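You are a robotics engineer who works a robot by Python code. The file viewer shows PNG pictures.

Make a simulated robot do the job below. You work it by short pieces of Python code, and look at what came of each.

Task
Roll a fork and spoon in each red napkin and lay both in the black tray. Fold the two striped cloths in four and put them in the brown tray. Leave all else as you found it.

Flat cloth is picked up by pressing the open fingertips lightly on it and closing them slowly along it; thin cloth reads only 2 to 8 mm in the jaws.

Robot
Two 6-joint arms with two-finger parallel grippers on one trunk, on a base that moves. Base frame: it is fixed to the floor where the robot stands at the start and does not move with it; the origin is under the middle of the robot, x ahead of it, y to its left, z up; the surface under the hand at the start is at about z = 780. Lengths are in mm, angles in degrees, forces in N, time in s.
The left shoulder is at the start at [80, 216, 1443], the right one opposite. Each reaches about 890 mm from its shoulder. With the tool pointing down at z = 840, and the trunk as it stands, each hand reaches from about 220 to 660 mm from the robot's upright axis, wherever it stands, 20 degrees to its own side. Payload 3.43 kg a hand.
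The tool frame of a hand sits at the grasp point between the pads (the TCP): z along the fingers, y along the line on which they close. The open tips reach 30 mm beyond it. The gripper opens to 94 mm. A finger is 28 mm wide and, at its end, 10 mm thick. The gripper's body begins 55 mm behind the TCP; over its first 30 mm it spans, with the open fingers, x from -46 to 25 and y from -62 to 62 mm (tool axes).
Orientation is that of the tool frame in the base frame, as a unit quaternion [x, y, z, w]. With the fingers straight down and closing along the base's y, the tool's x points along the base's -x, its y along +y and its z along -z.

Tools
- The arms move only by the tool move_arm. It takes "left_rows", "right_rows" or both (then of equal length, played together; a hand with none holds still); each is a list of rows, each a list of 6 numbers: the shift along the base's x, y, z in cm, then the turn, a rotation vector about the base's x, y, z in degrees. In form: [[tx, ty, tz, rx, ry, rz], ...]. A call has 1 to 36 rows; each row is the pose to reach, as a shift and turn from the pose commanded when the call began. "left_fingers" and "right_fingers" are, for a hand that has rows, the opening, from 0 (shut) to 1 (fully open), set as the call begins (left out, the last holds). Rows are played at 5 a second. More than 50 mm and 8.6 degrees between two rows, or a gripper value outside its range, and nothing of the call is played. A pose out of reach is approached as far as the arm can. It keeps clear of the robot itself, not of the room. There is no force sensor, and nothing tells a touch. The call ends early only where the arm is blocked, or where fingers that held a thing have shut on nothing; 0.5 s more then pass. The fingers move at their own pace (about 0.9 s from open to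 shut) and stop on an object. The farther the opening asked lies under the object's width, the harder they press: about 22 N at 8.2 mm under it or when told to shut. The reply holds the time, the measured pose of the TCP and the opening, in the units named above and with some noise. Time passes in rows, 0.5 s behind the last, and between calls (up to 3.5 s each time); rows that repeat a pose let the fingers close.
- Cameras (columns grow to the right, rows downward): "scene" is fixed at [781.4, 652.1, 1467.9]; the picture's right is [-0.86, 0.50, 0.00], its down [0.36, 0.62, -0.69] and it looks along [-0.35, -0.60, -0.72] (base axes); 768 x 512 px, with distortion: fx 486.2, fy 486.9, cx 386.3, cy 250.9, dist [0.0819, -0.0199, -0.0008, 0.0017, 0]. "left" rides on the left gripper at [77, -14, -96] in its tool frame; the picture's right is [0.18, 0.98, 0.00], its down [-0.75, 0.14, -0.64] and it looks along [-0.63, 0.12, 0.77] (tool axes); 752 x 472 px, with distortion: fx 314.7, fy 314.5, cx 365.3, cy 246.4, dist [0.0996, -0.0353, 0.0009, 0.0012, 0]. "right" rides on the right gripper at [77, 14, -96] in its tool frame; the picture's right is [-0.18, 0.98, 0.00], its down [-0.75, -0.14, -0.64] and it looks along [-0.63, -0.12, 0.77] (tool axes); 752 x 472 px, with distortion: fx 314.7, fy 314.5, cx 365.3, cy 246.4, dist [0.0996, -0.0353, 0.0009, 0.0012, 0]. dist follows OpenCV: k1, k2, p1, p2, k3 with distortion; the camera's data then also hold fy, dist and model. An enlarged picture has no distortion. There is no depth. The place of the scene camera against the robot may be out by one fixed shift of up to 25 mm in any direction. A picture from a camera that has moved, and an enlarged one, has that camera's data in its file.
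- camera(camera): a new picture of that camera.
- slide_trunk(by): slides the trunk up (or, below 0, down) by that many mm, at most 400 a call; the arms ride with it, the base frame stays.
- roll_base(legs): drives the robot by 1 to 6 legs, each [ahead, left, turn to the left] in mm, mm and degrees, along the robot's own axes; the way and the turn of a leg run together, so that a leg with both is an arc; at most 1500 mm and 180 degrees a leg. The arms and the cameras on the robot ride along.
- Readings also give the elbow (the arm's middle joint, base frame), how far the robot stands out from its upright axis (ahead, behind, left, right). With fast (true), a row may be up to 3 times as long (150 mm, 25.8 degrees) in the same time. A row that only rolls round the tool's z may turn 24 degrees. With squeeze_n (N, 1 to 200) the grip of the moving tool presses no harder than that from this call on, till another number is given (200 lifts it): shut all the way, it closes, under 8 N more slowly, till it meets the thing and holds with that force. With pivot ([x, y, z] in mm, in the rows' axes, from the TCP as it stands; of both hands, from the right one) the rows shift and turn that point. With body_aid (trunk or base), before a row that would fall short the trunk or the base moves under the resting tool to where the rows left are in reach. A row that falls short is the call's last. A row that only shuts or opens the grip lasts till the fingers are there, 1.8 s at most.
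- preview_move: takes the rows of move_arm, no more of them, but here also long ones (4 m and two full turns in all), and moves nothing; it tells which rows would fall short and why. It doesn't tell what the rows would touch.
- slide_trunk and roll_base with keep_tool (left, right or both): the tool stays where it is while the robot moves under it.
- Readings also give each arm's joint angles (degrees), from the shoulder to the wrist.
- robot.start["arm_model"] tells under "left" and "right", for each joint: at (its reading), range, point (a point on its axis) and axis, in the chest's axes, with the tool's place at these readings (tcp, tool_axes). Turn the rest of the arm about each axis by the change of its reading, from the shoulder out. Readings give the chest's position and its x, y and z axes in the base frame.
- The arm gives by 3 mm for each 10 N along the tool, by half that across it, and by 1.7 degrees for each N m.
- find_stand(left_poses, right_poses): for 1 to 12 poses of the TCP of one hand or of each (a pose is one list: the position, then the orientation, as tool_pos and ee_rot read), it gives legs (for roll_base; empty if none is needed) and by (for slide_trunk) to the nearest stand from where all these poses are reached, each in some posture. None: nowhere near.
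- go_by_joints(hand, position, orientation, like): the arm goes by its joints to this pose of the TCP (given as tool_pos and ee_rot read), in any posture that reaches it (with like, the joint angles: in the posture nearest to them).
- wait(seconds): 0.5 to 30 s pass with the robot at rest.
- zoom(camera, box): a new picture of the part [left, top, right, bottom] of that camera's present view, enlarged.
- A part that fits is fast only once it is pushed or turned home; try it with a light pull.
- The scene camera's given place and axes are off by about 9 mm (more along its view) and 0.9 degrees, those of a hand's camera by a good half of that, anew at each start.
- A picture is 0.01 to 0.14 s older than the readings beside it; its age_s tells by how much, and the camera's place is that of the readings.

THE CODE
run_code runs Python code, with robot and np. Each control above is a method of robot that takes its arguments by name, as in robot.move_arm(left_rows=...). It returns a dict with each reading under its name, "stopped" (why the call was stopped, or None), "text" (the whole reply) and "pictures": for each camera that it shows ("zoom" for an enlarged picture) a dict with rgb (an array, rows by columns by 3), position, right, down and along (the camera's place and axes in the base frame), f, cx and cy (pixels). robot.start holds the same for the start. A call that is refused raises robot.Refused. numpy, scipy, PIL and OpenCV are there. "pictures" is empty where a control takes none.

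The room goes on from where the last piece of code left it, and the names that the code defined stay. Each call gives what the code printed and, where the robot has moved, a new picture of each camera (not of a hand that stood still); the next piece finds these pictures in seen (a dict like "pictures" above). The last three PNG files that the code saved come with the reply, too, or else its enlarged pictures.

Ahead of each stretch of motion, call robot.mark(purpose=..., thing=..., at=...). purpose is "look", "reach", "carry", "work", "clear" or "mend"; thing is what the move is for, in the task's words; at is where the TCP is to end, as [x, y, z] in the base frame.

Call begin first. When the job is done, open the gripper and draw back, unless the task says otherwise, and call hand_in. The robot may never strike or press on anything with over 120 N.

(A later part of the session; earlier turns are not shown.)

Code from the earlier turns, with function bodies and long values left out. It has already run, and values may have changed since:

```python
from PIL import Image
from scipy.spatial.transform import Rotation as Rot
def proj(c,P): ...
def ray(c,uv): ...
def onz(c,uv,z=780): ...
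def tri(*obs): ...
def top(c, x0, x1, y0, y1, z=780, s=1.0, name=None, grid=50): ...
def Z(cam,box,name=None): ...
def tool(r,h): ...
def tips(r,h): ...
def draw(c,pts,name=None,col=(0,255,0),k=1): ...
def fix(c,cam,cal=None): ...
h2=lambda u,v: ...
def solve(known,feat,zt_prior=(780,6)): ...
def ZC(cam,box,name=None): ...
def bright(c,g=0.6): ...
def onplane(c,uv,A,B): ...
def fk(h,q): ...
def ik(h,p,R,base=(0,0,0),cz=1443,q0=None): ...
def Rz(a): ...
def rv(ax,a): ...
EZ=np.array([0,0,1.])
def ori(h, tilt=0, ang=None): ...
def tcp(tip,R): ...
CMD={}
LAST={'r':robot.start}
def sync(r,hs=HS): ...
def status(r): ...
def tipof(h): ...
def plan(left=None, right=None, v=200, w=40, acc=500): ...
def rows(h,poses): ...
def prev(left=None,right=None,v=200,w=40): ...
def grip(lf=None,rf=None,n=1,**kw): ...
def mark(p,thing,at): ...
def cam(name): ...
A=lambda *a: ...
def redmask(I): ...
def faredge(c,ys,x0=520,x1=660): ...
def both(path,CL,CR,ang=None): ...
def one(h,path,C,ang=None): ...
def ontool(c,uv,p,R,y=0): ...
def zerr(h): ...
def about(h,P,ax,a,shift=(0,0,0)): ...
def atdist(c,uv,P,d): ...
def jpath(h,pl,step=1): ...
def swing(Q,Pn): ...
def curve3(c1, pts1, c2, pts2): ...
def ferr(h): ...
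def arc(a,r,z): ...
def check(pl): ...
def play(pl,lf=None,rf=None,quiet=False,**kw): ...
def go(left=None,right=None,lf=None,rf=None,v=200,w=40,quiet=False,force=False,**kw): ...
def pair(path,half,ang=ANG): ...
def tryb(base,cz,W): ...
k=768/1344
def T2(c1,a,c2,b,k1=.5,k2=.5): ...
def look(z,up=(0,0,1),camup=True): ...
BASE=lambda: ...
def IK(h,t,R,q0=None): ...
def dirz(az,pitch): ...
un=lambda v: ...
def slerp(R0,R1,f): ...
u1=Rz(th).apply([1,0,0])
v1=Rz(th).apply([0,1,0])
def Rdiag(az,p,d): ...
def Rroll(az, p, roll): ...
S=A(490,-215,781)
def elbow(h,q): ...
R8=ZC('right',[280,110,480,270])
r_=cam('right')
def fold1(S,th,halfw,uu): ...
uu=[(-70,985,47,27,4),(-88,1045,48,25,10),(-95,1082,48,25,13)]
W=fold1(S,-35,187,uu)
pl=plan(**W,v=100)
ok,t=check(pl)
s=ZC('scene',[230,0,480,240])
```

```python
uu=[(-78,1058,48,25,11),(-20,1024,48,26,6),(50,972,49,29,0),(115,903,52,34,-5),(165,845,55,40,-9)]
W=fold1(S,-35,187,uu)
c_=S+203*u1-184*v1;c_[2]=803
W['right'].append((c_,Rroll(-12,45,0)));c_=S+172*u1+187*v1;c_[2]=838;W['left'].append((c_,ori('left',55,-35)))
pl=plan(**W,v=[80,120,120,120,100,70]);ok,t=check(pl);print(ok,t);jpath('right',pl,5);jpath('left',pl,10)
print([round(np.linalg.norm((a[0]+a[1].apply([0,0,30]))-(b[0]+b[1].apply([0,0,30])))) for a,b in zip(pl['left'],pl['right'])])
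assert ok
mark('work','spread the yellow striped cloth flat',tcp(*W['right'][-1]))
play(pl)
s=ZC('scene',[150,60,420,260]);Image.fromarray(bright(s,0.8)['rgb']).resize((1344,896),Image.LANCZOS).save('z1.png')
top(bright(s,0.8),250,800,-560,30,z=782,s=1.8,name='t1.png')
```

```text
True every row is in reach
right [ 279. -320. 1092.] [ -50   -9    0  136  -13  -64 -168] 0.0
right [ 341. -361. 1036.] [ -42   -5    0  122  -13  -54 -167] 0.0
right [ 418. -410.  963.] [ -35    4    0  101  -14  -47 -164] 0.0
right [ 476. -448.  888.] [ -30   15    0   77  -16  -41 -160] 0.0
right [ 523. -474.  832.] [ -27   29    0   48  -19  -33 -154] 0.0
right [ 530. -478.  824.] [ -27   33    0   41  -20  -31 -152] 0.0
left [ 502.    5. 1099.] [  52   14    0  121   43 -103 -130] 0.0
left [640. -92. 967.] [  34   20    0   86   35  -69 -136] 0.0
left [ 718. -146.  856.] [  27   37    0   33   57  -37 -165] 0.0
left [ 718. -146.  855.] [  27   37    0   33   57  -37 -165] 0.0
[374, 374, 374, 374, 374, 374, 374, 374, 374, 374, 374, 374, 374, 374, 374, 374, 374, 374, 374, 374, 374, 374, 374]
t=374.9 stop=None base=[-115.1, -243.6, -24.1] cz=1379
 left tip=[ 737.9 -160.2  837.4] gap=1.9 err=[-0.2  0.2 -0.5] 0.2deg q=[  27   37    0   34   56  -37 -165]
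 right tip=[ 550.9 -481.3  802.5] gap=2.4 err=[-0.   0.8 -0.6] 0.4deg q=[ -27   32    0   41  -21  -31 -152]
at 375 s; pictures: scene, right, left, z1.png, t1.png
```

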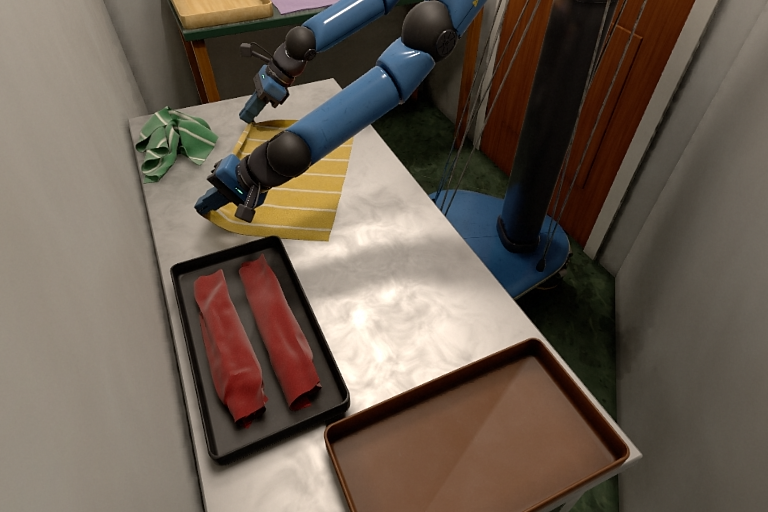

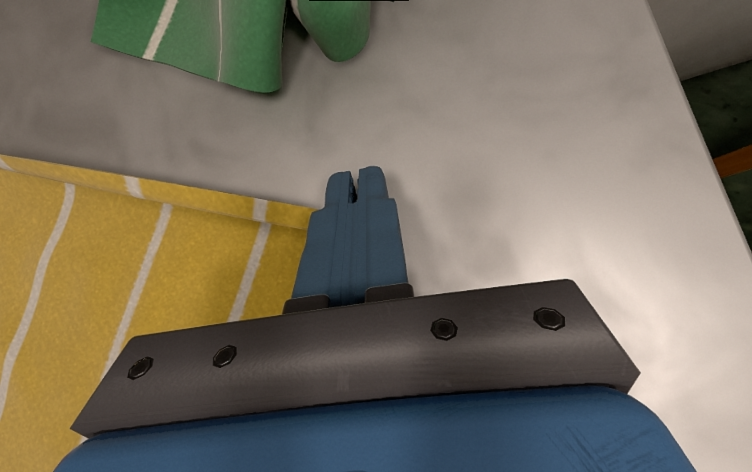

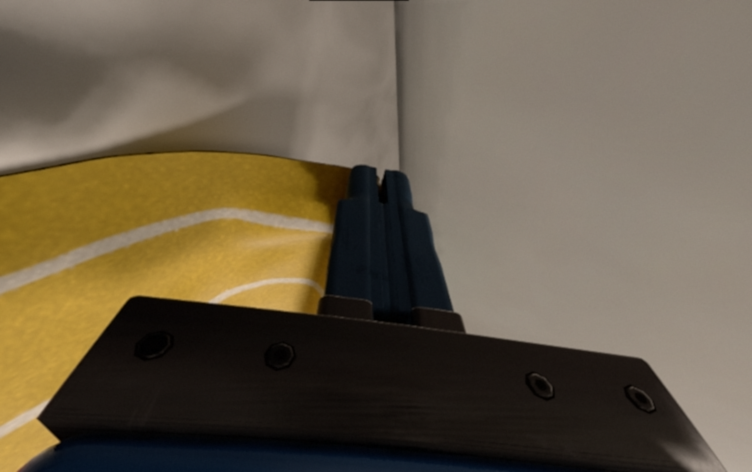

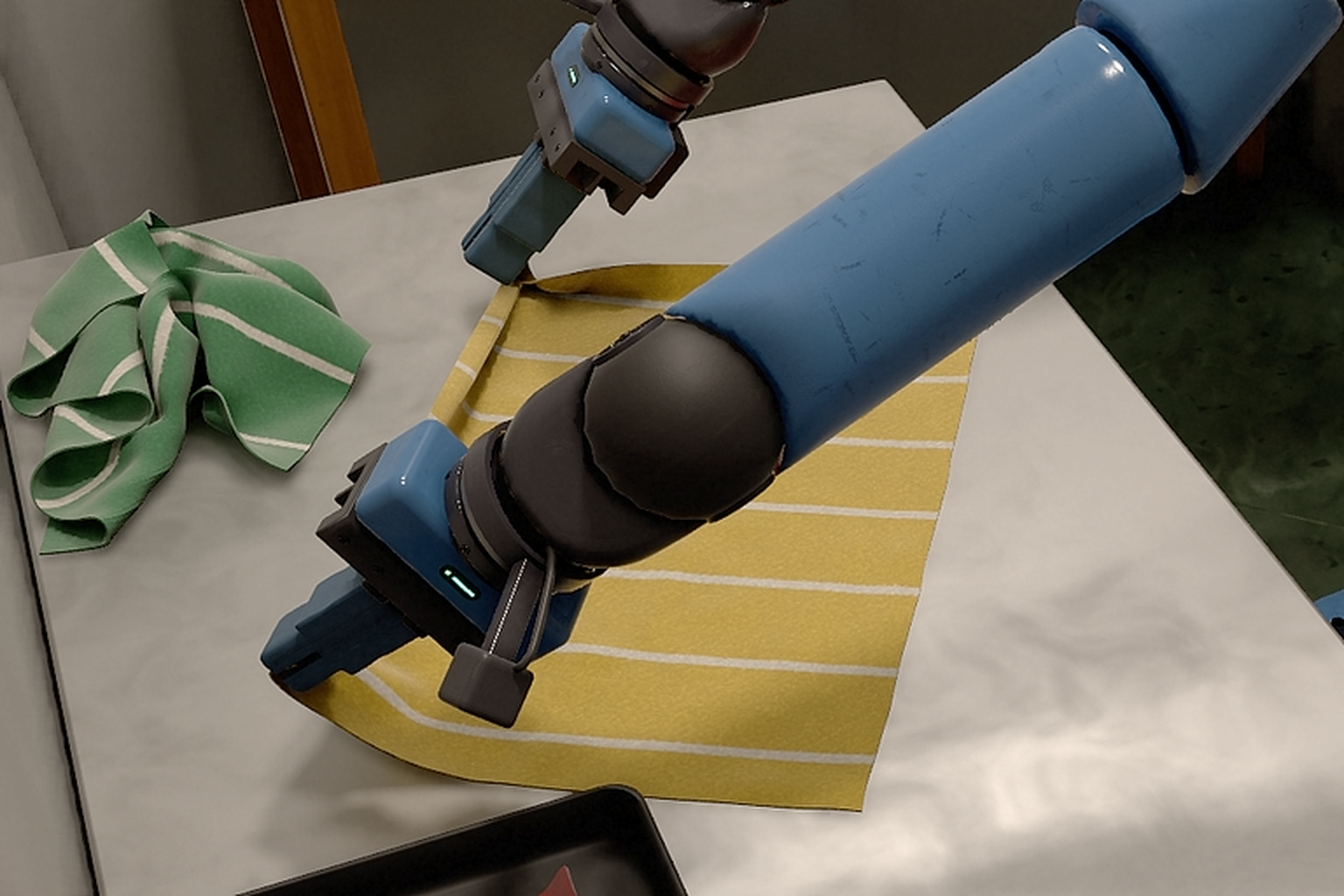

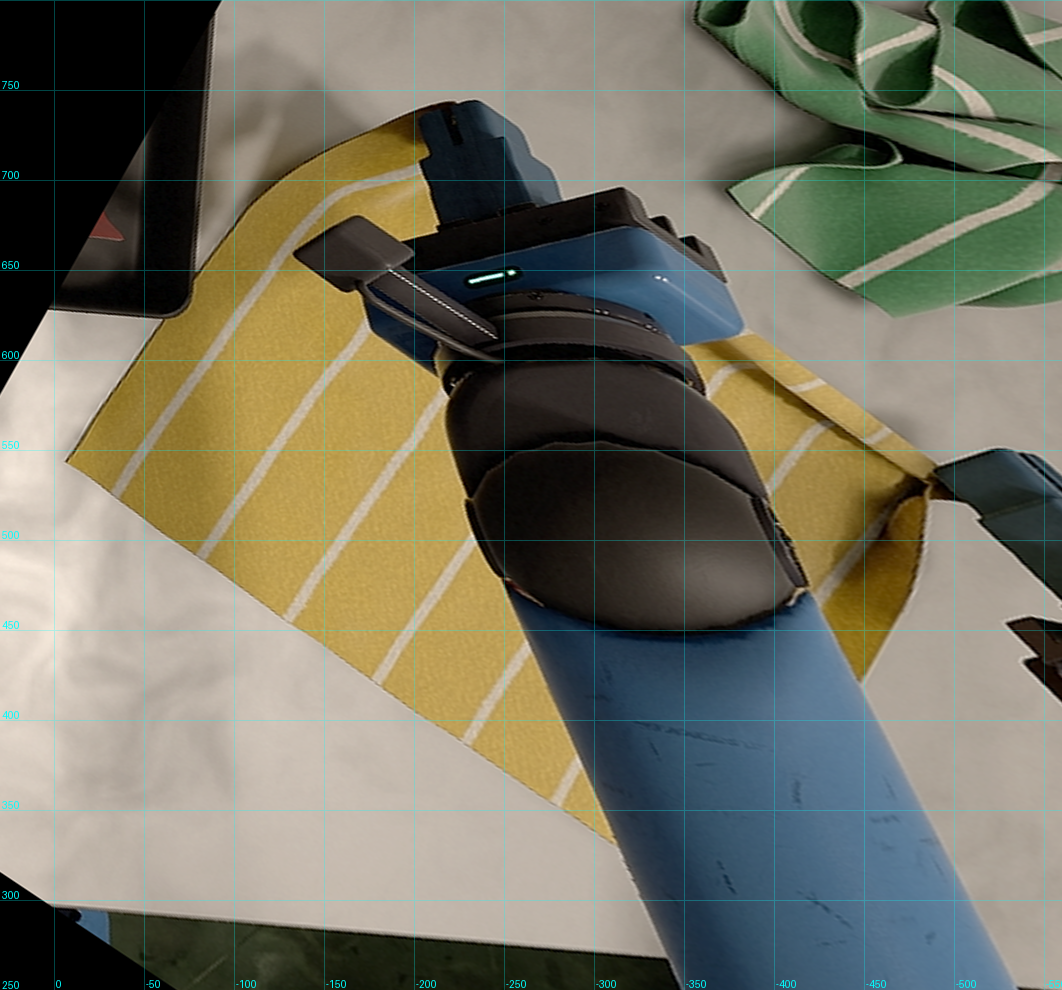

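```python
mark('clear','corner of the yellow striped cloth',tcp(A(490,-490,850),ori('right',15,-35)))
grip(rf=24,quiet=True)
R0=CMD['right'][1];R1=ori('right',16,-35)
go(right=[(tipof('right')+[0,-6,22],None),(A(505,-490,850),slerp(R0,R1,.6)),(A(455,-480,850),R1)],v=[70,120,120],quiet=True)
r=robot.roll_base(legs=[[88,22,12]],keep_tool='left');sync(r);status(r)
s=ZC('scene',[150,60,420,260]);Image.fromarray(bright(s,0.8)['rgb']).resize((1344,896),Image.LANCZOS).save('z1.png')
r_=cam('right');top(r_,400,650,-560,-300,z=782,s=3.5,name='t1.png',grid=20)
```

```text
t=382.3 stop=None base=[-22.7, -251.9, -12.4] cz=1379
 left tip=[ 741.5 -160.7  838.1] gap=1.9 err=[0. 0. 0.] 0.0deg q=[  13   23    0   59   45  -42 -149]
 right tip=[ 584.8 -364.2  848.8] gap=24.4 err=[0. 0. 0.] 0.0deg q=[-27  31   0  64 -10 -83 -52]
at 382 s; pictures: scene, right, left, z1.png, t1.png
```

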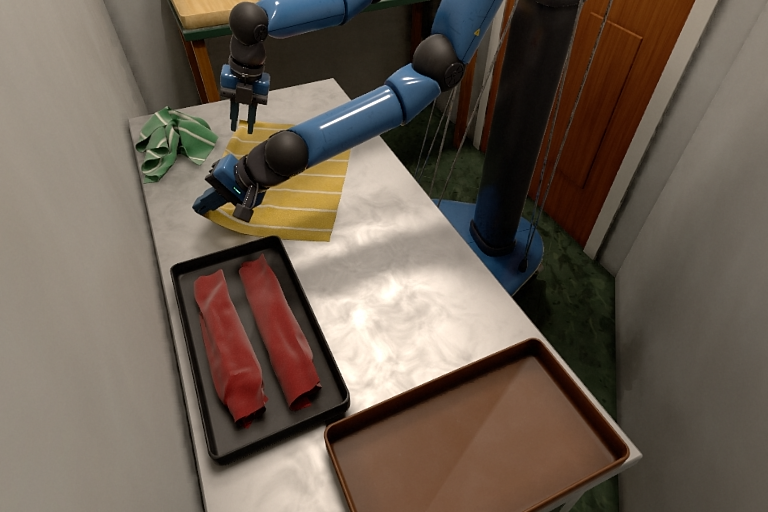

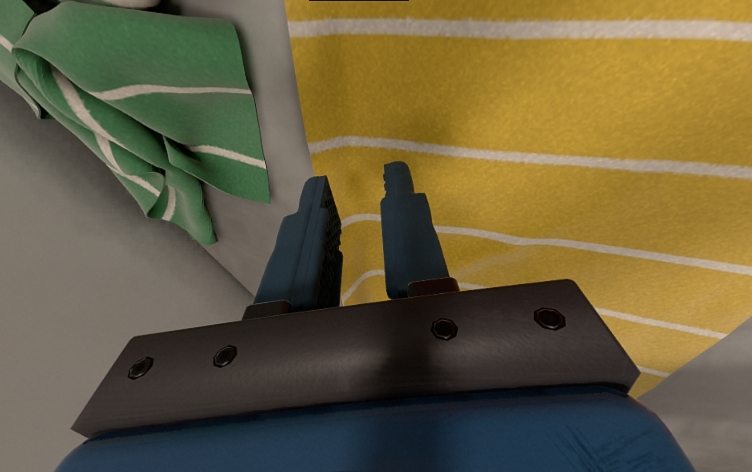

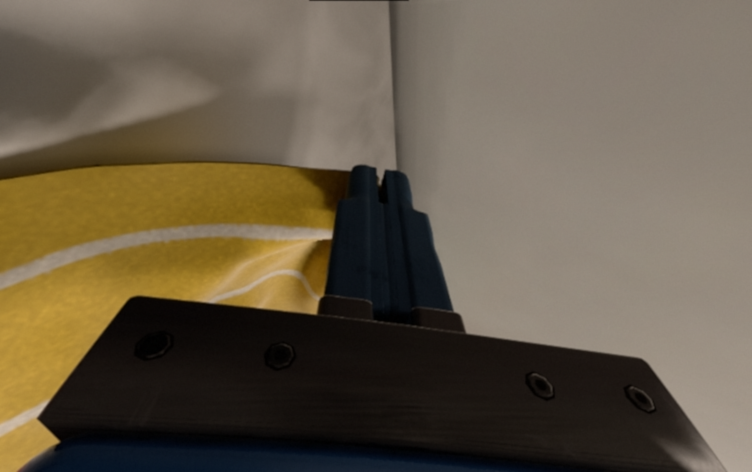

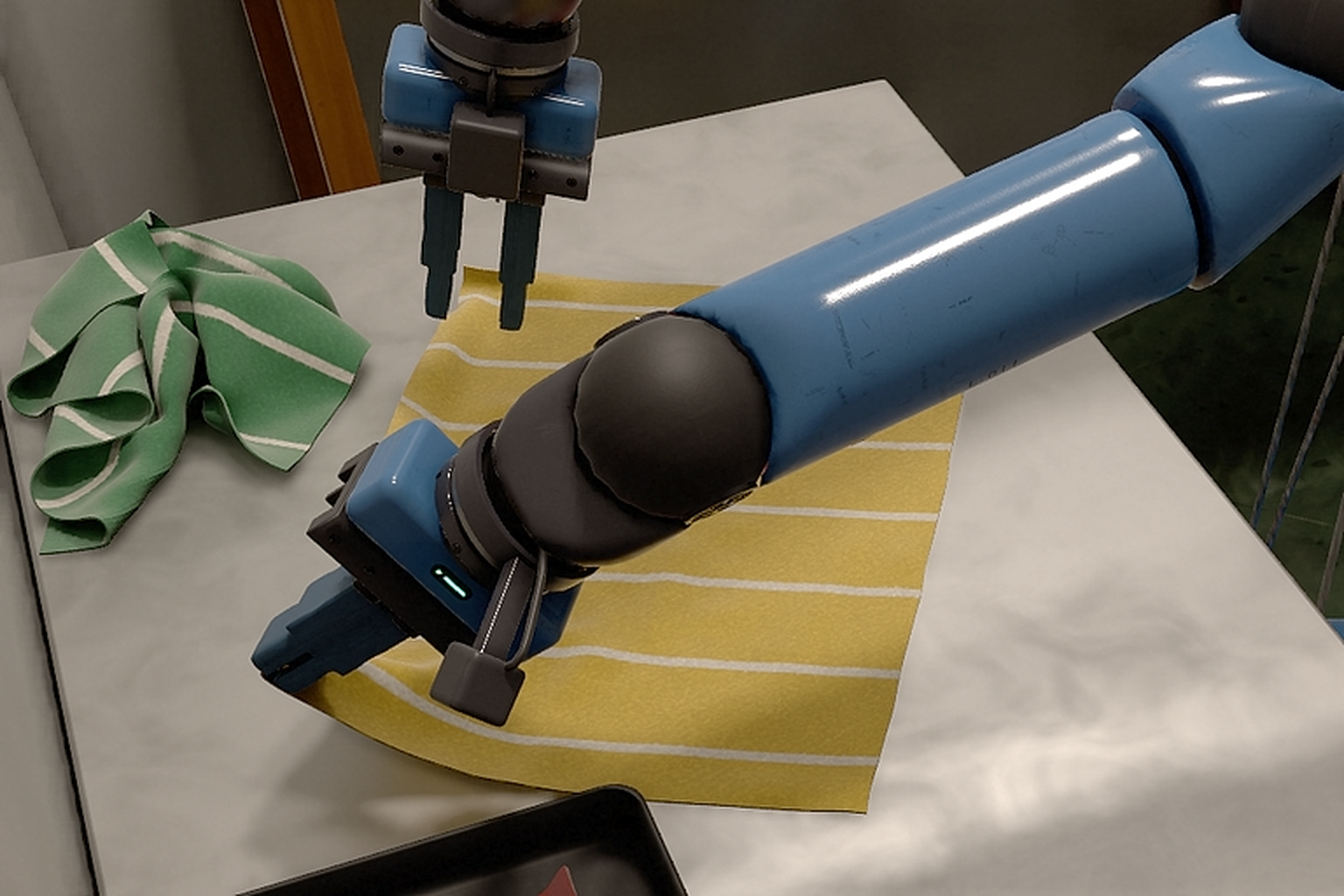

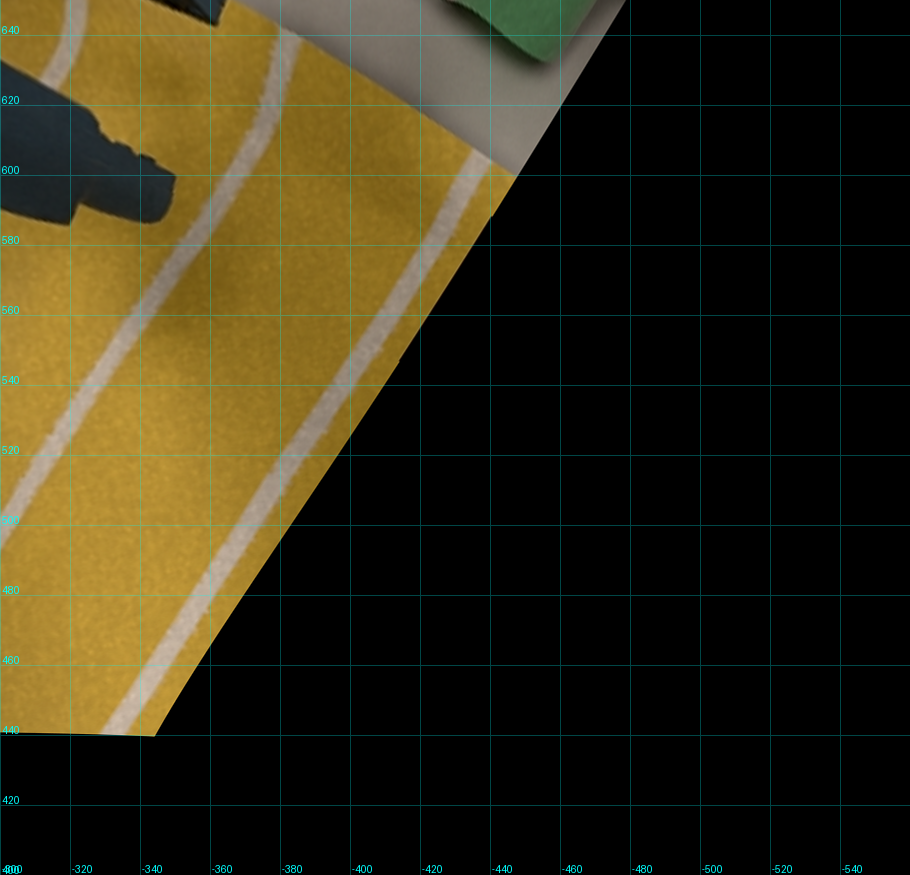

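```python
c3=onz(s,[(464*k,267*k)],785)[0];print(c3)
Rg=ori('right',0,-33)
PR=c3-12*u1+17*v1;PR[2]=781
mark('reach','far corner of the yellow striped cloth',PR+30*EZ)
go(right=[(PR+32*EZ,Rg)],rf=30,v=130)
R9=ZC('right',[220,40,500,260]);Image.fromarray(bright(R9,0.8)['rgb']).resize((1504,944),Image.LANCZOS).save('z1.png')
top(cam('right'),500,640,-520,-380,z=783,s=6,name='t1.png',grid=10)
s=ZC('scene',[150,60,420,260]);Image.fromarray(bright(s,0.8)['rgb']).resize((1344,896),Image.LANCZOS).save('z2.png')
```

```text
[ 554.9 -513.1  785. ]
t=384.6 stop=None base=[-23.0, -251.9, -12.4] cz=1379
 left tip=[ 741.2 -160.6  838.5] gap=1.9 err=[-0.4  0.1  0.4] 0.1deg q=[  13   23    0   59   45  -42 -149]
 right tip=[ 554.2 -492.2  813.4] gap=30.4 err=[-0.7  0.2  0.4] 0.3deg q=[-11  33   0  55   0 -88 -58]
at 385 s; pictures: scene, right, z1.png, t1.png, z2.png
```

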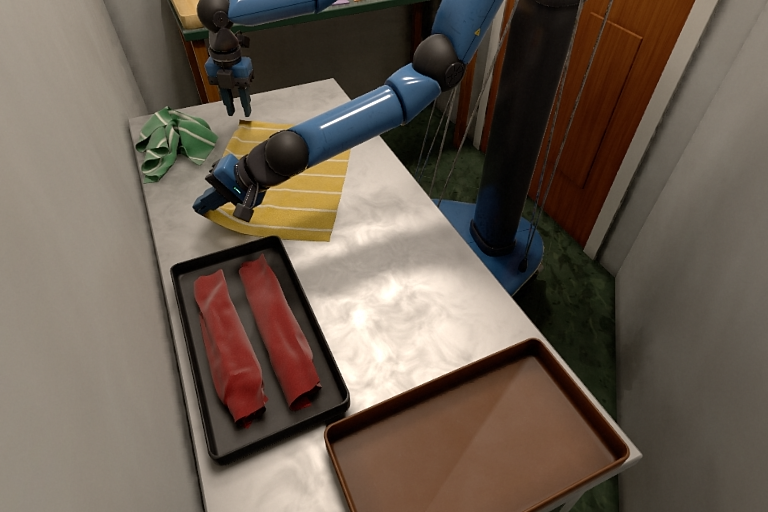

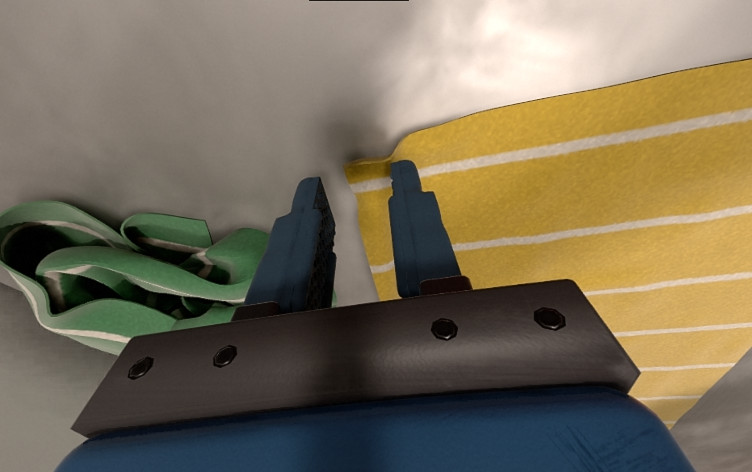

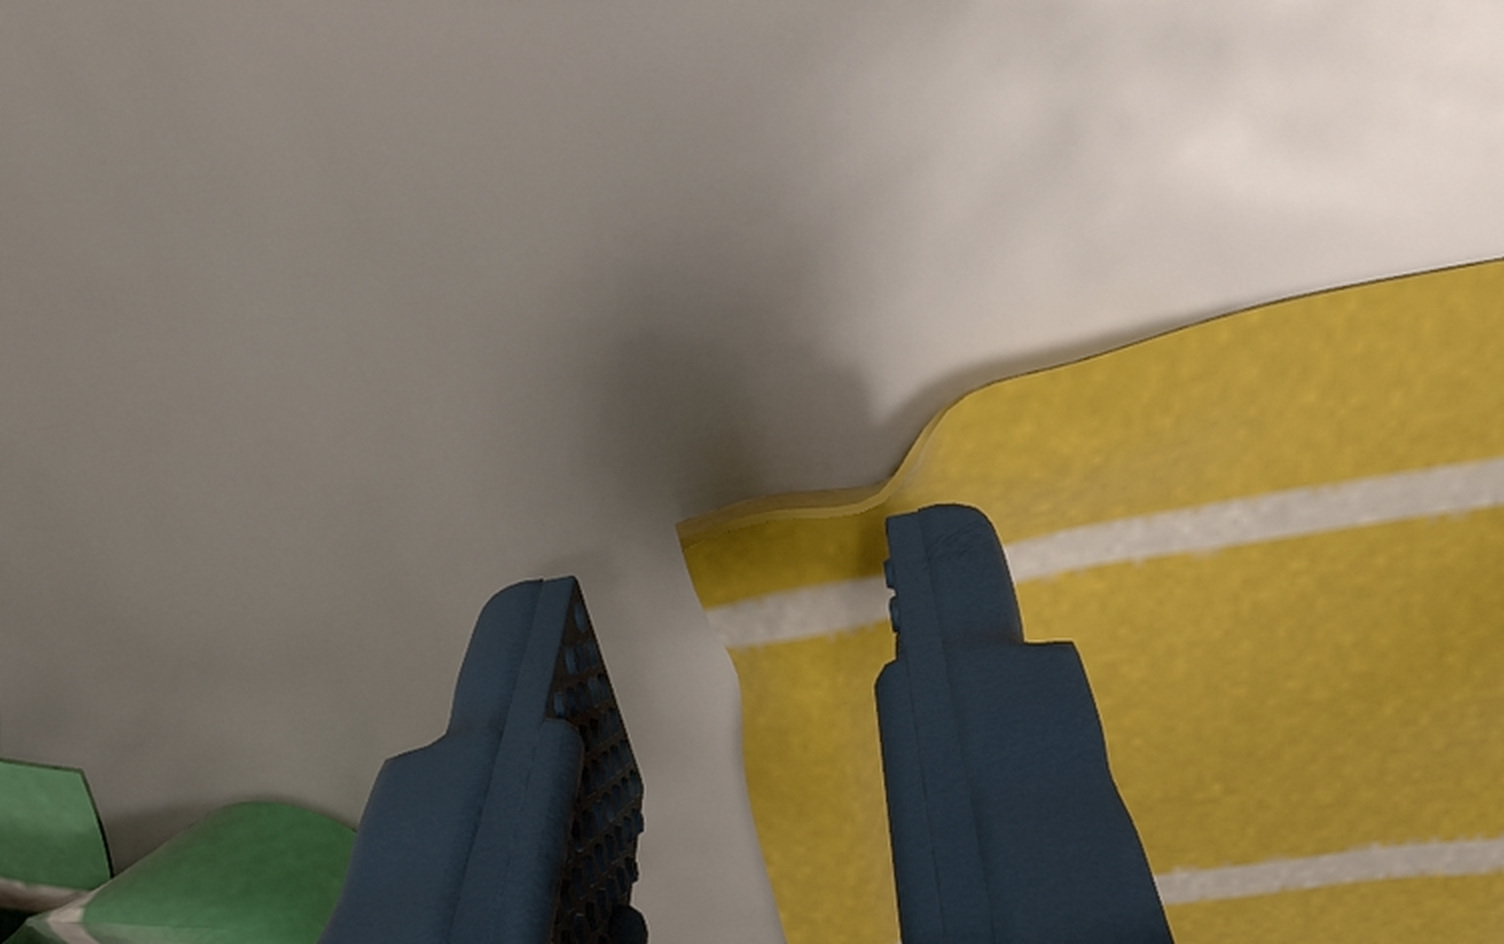

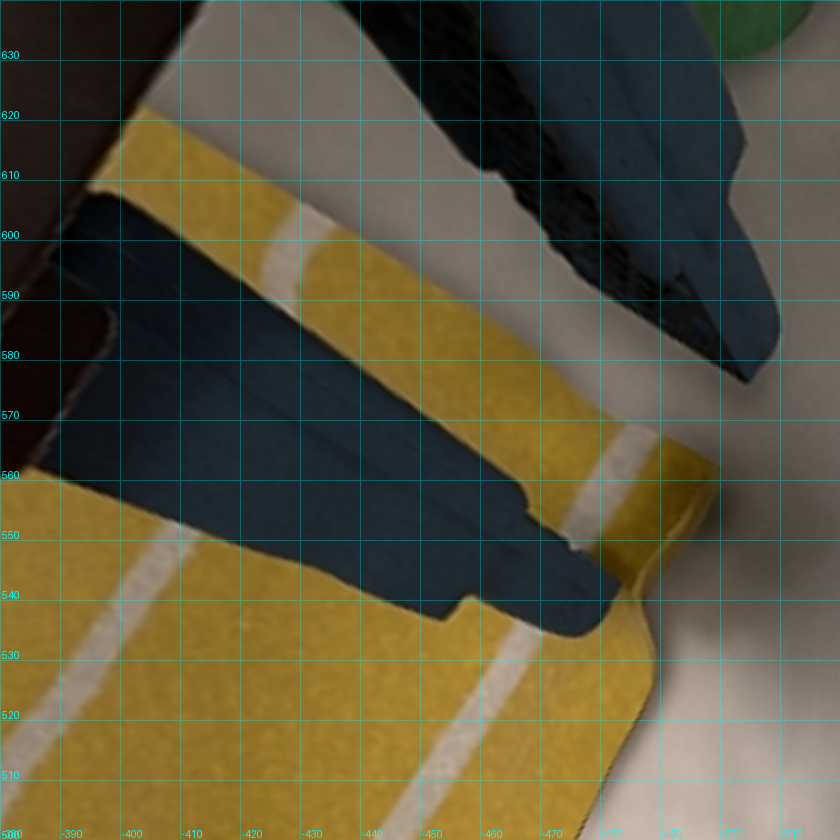

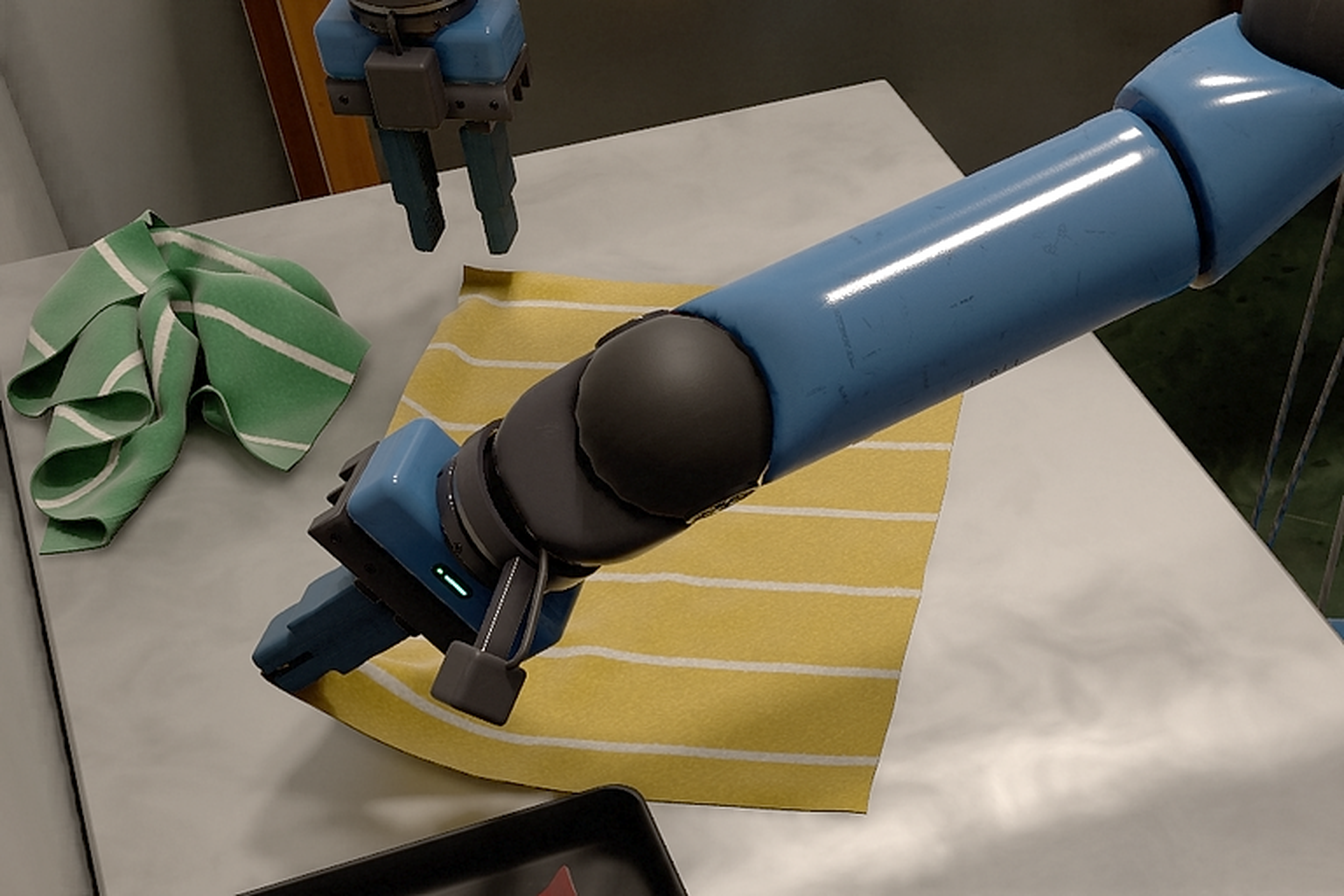

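```python
sync(LAST['r'])
PR=A(568,-486,781)-14.5*u1+2*v1;Rg=ori('right',0,-32)
mark('reach','far corner of the yellow striped cloth',PR+30*EZ)
go(right=[(PR+14*EZ,Rg),(PR-0.2*EZ,Rg)],rf=25,v=[60,25],quiet=True)
print(zerr('right'));assert zerr('right')<3.5
mark('work','pinch the corner of the yellow striped cloth',PR+30*EZ)
grip(rf=0,squeeze_n=15)
R9=ZC('right',[260,80,460,230]);Image.fromarray(bright(R9,0.7)['rgb']).save('z1.png')
s=ZC('scene',[150,60,420,260])
print('near corners',onz(s,[(868*k,812*k)],782))
top(bright(s,0.8),250,800,-560,30,z=782,s=1.8,name='t1.png')
```

```text
0.900000000000091
t=388.8 stop=None base=[-22.9, -251.9, -12.4] cz=1379
 left tip=[ 740.9 -160.5  838.7] gap=1.9 err=[-0.3  0.1  0.2] 0.0deg q=[  13   23    0   59   45  -42 -149]
 right tip=[ 557.8 -475.6  781.8] gap=2.4 err=[0.5 0.3 1. ] 0.4deg q=[-12  36   0  44   0 -80 -57]
near corners [[540.9  -4.2 782. ]]
at 389 s; pictures: scene, right, z1.png, t1.png
```

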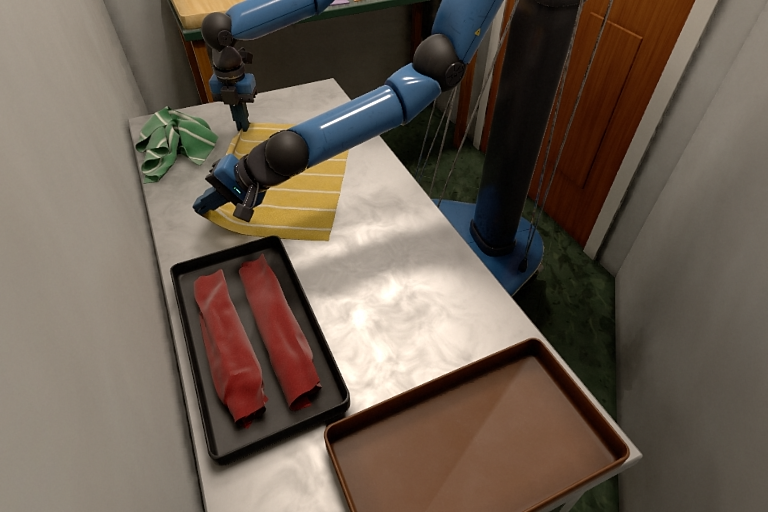

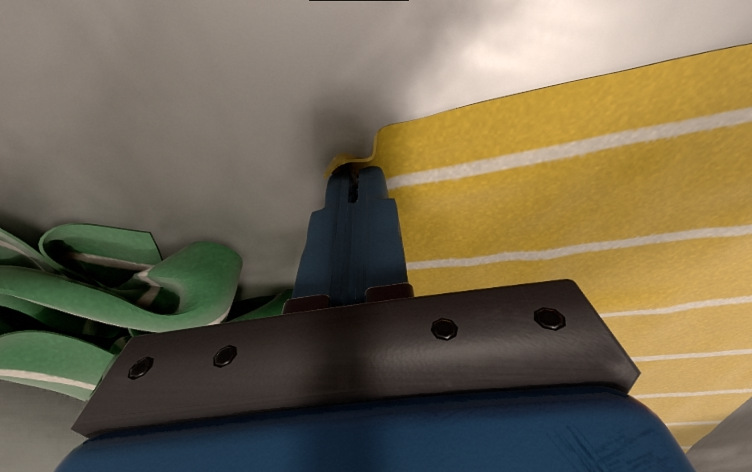

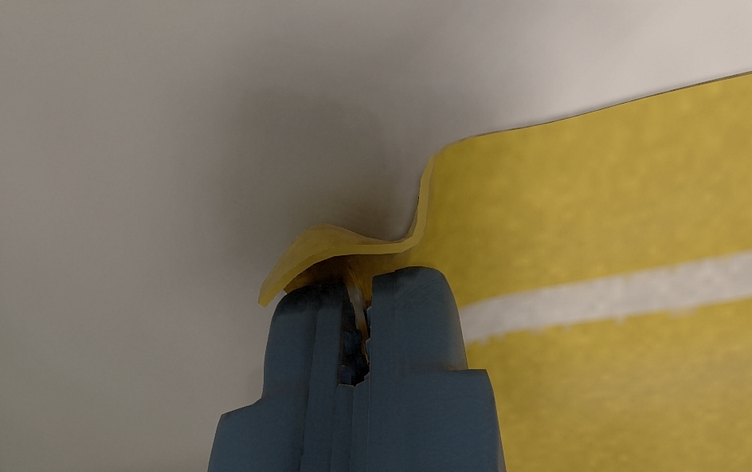

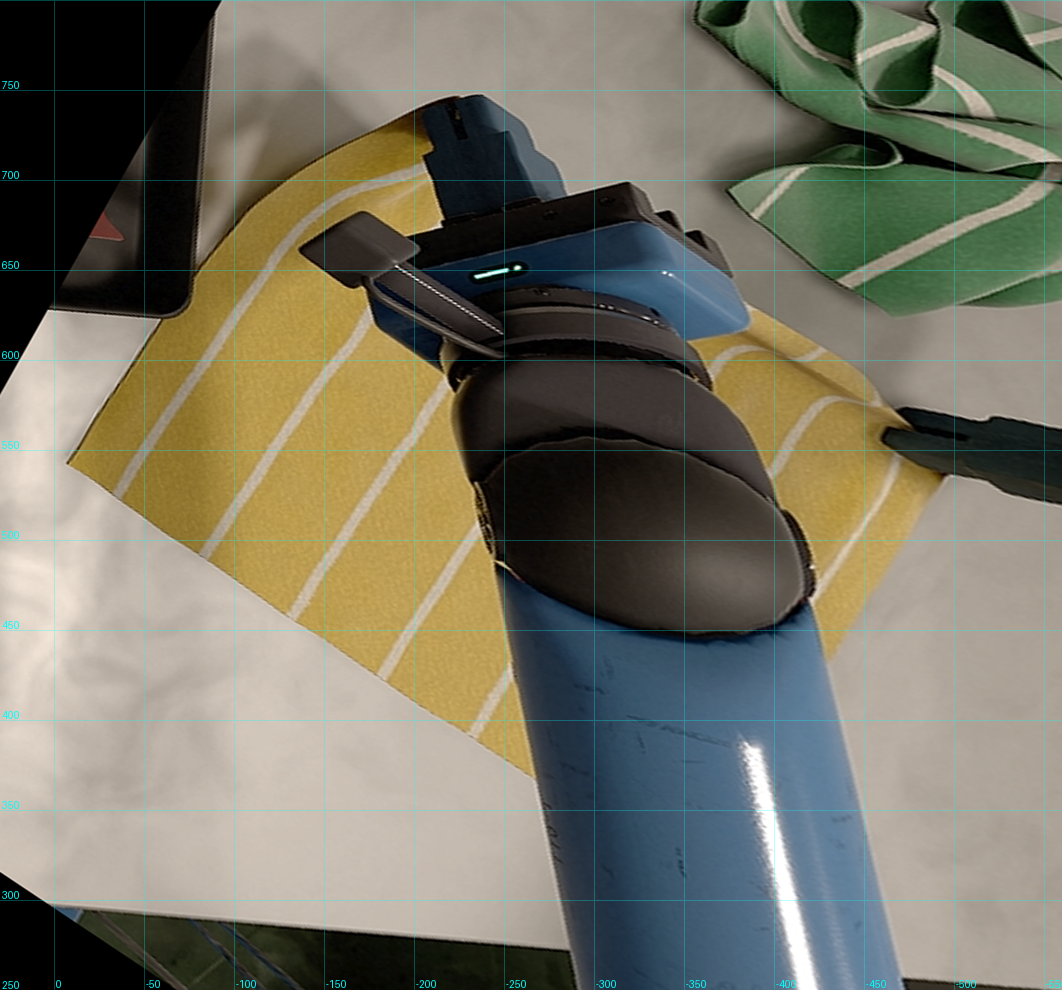

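```python
TL=A(552,-29,798);TR=A(344,-340,794)
arc=[(215,846,52,3),(172,888,50,9),(115,902,48,15),(55,880,47,20),(17,835,46,24),(0,None,45,25)]
W={'left':[],'right':[]}
for du,z,tl,tr in arc:
    a=TL+du*u1;b=TR+du*u1
    if z: a[2]=z;b[2]=z-4
    W['left'].append((a,ori('left',tl,-35)));W['right'].append((b,ori('right',tr,-34)))
W['right'][0][0][2]=825
pl=plan(**W,v=[80,110,120,120,100,60]);ok,t=check(pl);print(ok,t)
print([round(np.linalg.norm((a[0]+a[1].apply([0,0,30]))-(b[0]+b[1].apply([0,0,30])))) for a,b in zip(pl['left'],pl['right'])])
assert ok
mark('work','fold the yellow striped cloth in half',tcp(*W['right'][-1]))
play(pl,squeeze_n=200)
s=ZC('scene',[220,70,440,260]);Image.fromarray(bright(s,0.8)['rgb']).resize((1344,896),Image.LANCZOS).save('z1.png')
L9=ZC('left',[250,40,520,260]);Image.fromarray(bright(L9,0.7)['rgb']).save('z2.png')
R9=ZC('right',[220,40,490,260]);Image.fromarray(bright(R9,0.7)['rgb']).save('z3.png')
```

```text
True every row is in reach
[370, 371, 373, 374, 375, 375, 375, 374, 374, 374, 374, 374, 374, 374, 374, 374, 374, 374, 374, 374, 374, 374]
t=393.8 stop=None base=[-22.9, -251.9, -12.4] cz=1379
 left tip=[551.5 -29.8 798.3] gap=1.9 err=[-0.5 -0.8  0.3] 0.2deg q=[  34   -2    0   90   41  -65 -157]
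 right tip=[ 344.1 -339.7  794.2] gap=2.2 err=[0.2 0.2 0.3] 0.4deg q=[-50  -6   0 101 -23 -87 -19]
at 394 s; pictures: scene, right, left, z1.png, z2.png, z3.png
```

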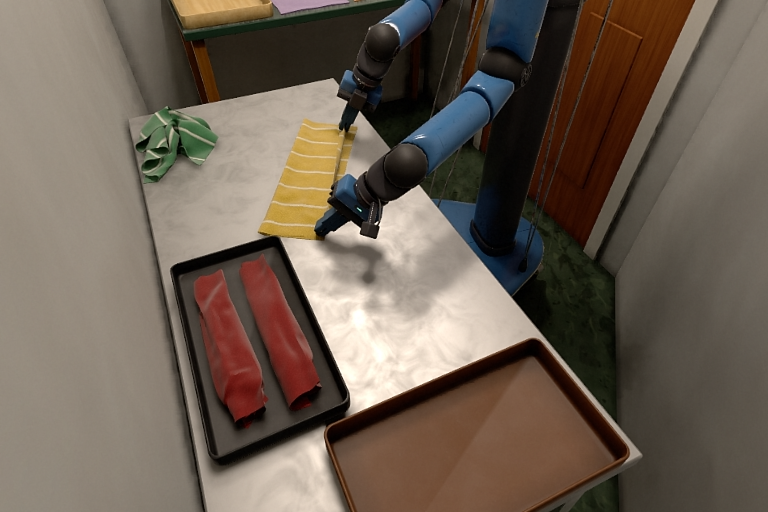

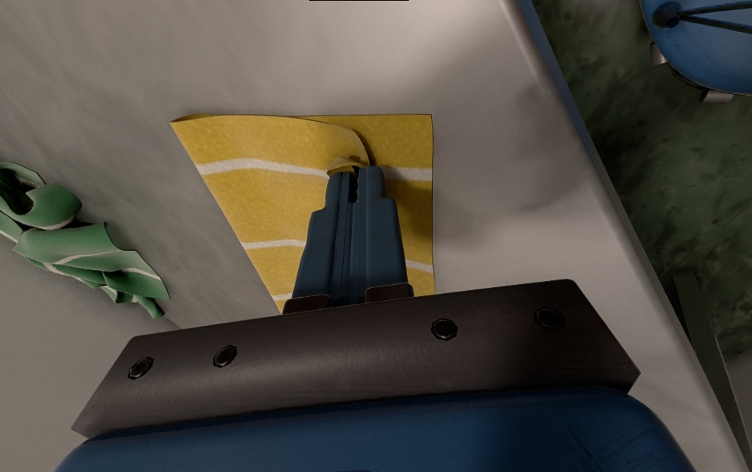

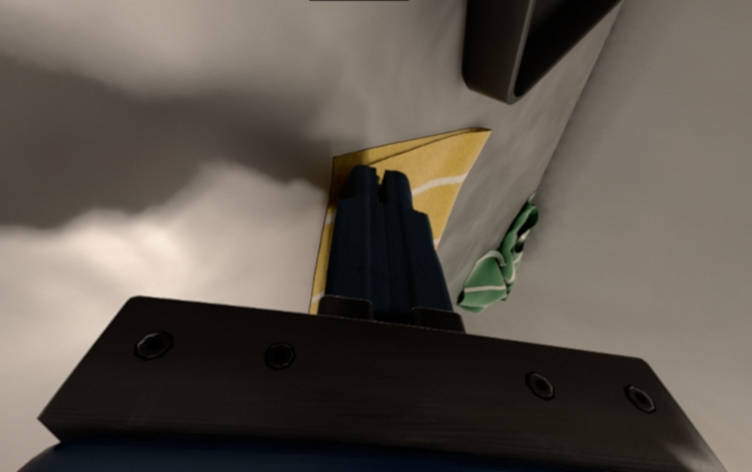

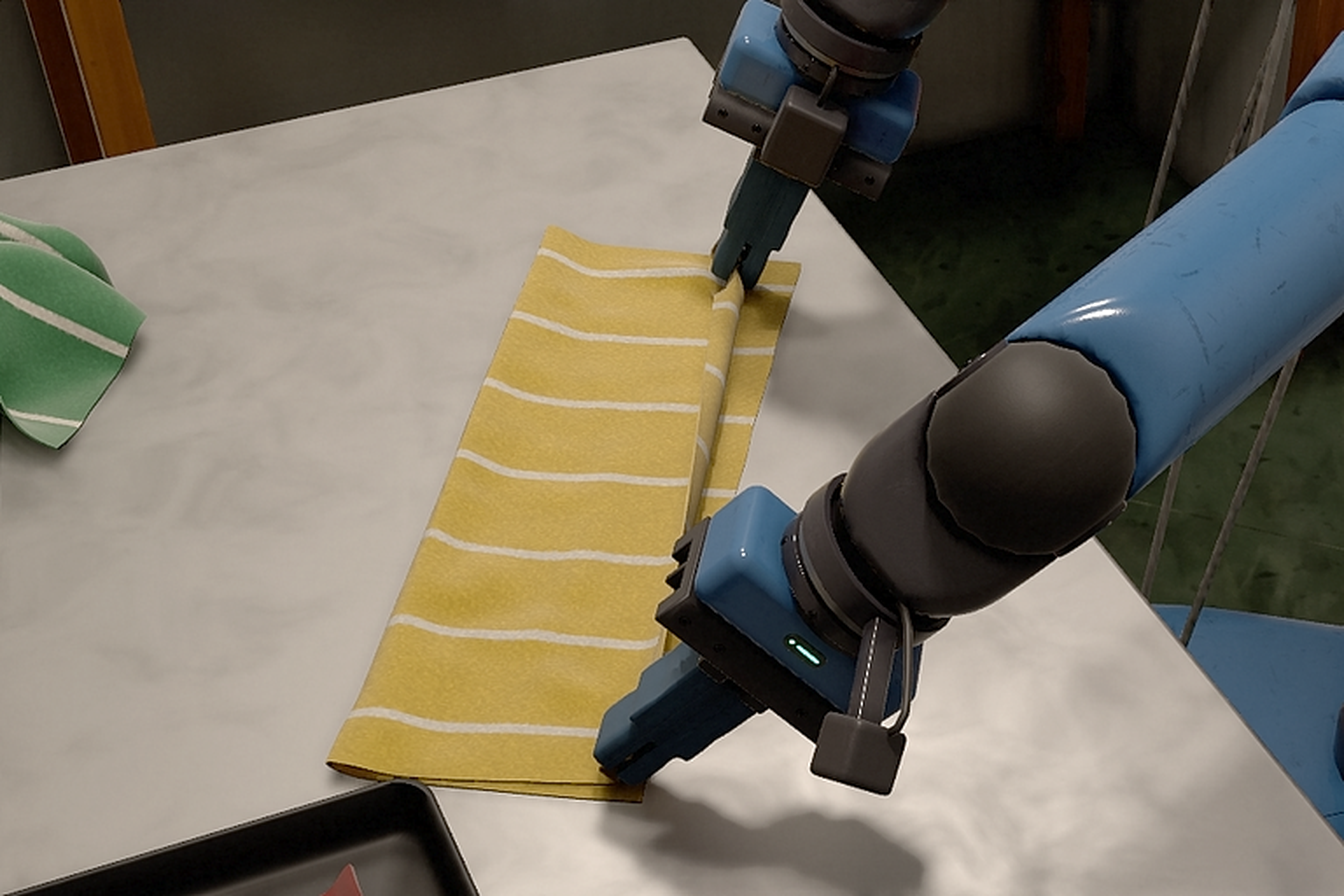

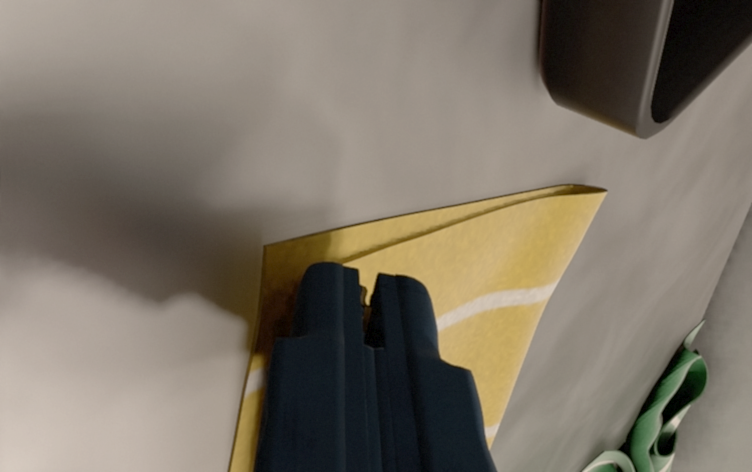

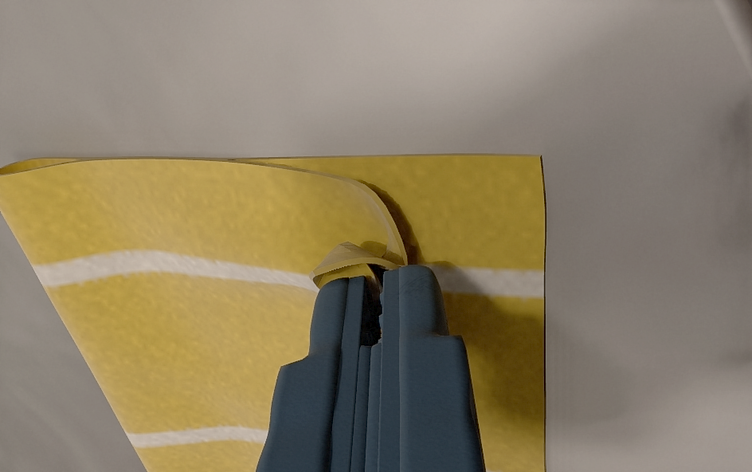

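```python
c1=onz(R9,[(541,156),(545,283),(545,460)],782);c2=onz(L9,[(264,245),(250,380)],782)
print(c1,c2)
print('right: u,v of tip from corner',(tipof('right')-c1[0])@u1,(tipof('right')-c1[0])@v1)
print('left',(tipof('left')-c2[0])@u1,(tipof('left')-c2[0])@v1)
print('fold ends',onz(s,[(328*k,763*k),(550*k,227*k)],790))
print('top side edge R',onz(R9,[(150,160),(300,172),(360,183)],786))
```

```text
[[ 302.1 -347.9  782. ]
 [ 316.8 -327.5  782. ]
 [ 346.6 -288.5  782. ]] [[549.2 -10.4 782. ]
 [532.1 -36.6 782. ]]
right: u,v of tip from corner 29.79121680853549 30.504153832991836
left 12.962147440138597 -13.630214001992348
fold ends [[ 656.1  -89.9  790. ]
 [ 409.9 -431.9  790. ]]
top side edge R [[ 372.  -400.1  786. ]
 [ 342.1 -375.3  786. ]
 [ 332.6 -365.7  786. ]]
at 394 s; pictures: none, as the robot has not moved
```

```python
def ori2(h,tilt,ang,lean):
    R=ori(h,tilt,ang);return R*Rot.from_euler('y',-lean,degrees=True)
R=ori2('left',0,55,12);print(R.apply([0,0,1]),R.apply([1,0,0]))
mark('work','fold the yellow striped cloth in half',tcp(TR-7*u1,CMD['right'][1]))
go(left=[(TL+6*u1-1*EZ,None)],right=[(TR-7*u1-1*EZ,None)],v=30,quiet=True)
mark('clear','yellow striped cloth',tcp(TR-40*u1+50*EZ,CMD['right'][1]))
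grip(lf=14,rf=16,quiet=True)
tl=tipof('left');tr=tipof('right')
go(left=[(tl-14*u1+1*EZ,None),(tl-28*u1+10*EZ,None),(tl-35*u1+50*EZ,ori('left',35,-25))],
   right=[(tr-14*u1-2*EZ,ori('right',18,-34)),(tr-28*u1+2*EZ,ori('right',12,-34)),(tr-20*u1+50*EZ,ori('right',5,-24))],v=[50,60,110])
s=ZC('scene',[220,70,440,260]);Image.fromarray(bright(s,0.8)['rgb']).resize((1344,896),Image.LANCZOS).save('z1.png')
top(bright(s,0.8),250,700,-500,30,z=785,s=2,name='t1.png')
```

```text
[ 0.17031129 -0.11925325 -0.9781476 ] [-0.80125161  0.56104242 -0.20791169]
t=401.9 stop=None base=[-22.9, -251.9, -12.4] cz=1379
 left tip=[527.9 -12.  847.2] gap=13.9 err=[-0.2  0.3  0.3] 0.3deg q=[  31   -5    0  106   24  -76 -134]
 right tip=[ 322.  -324.2  843.7] gap=16.2 err=[0.1 0.2 0.7] 0.2deg q=[ -41   -2    0  110   -4 -105  -38]
at 402 s; pictures: scene, right, left, z1.png, t1.png
```

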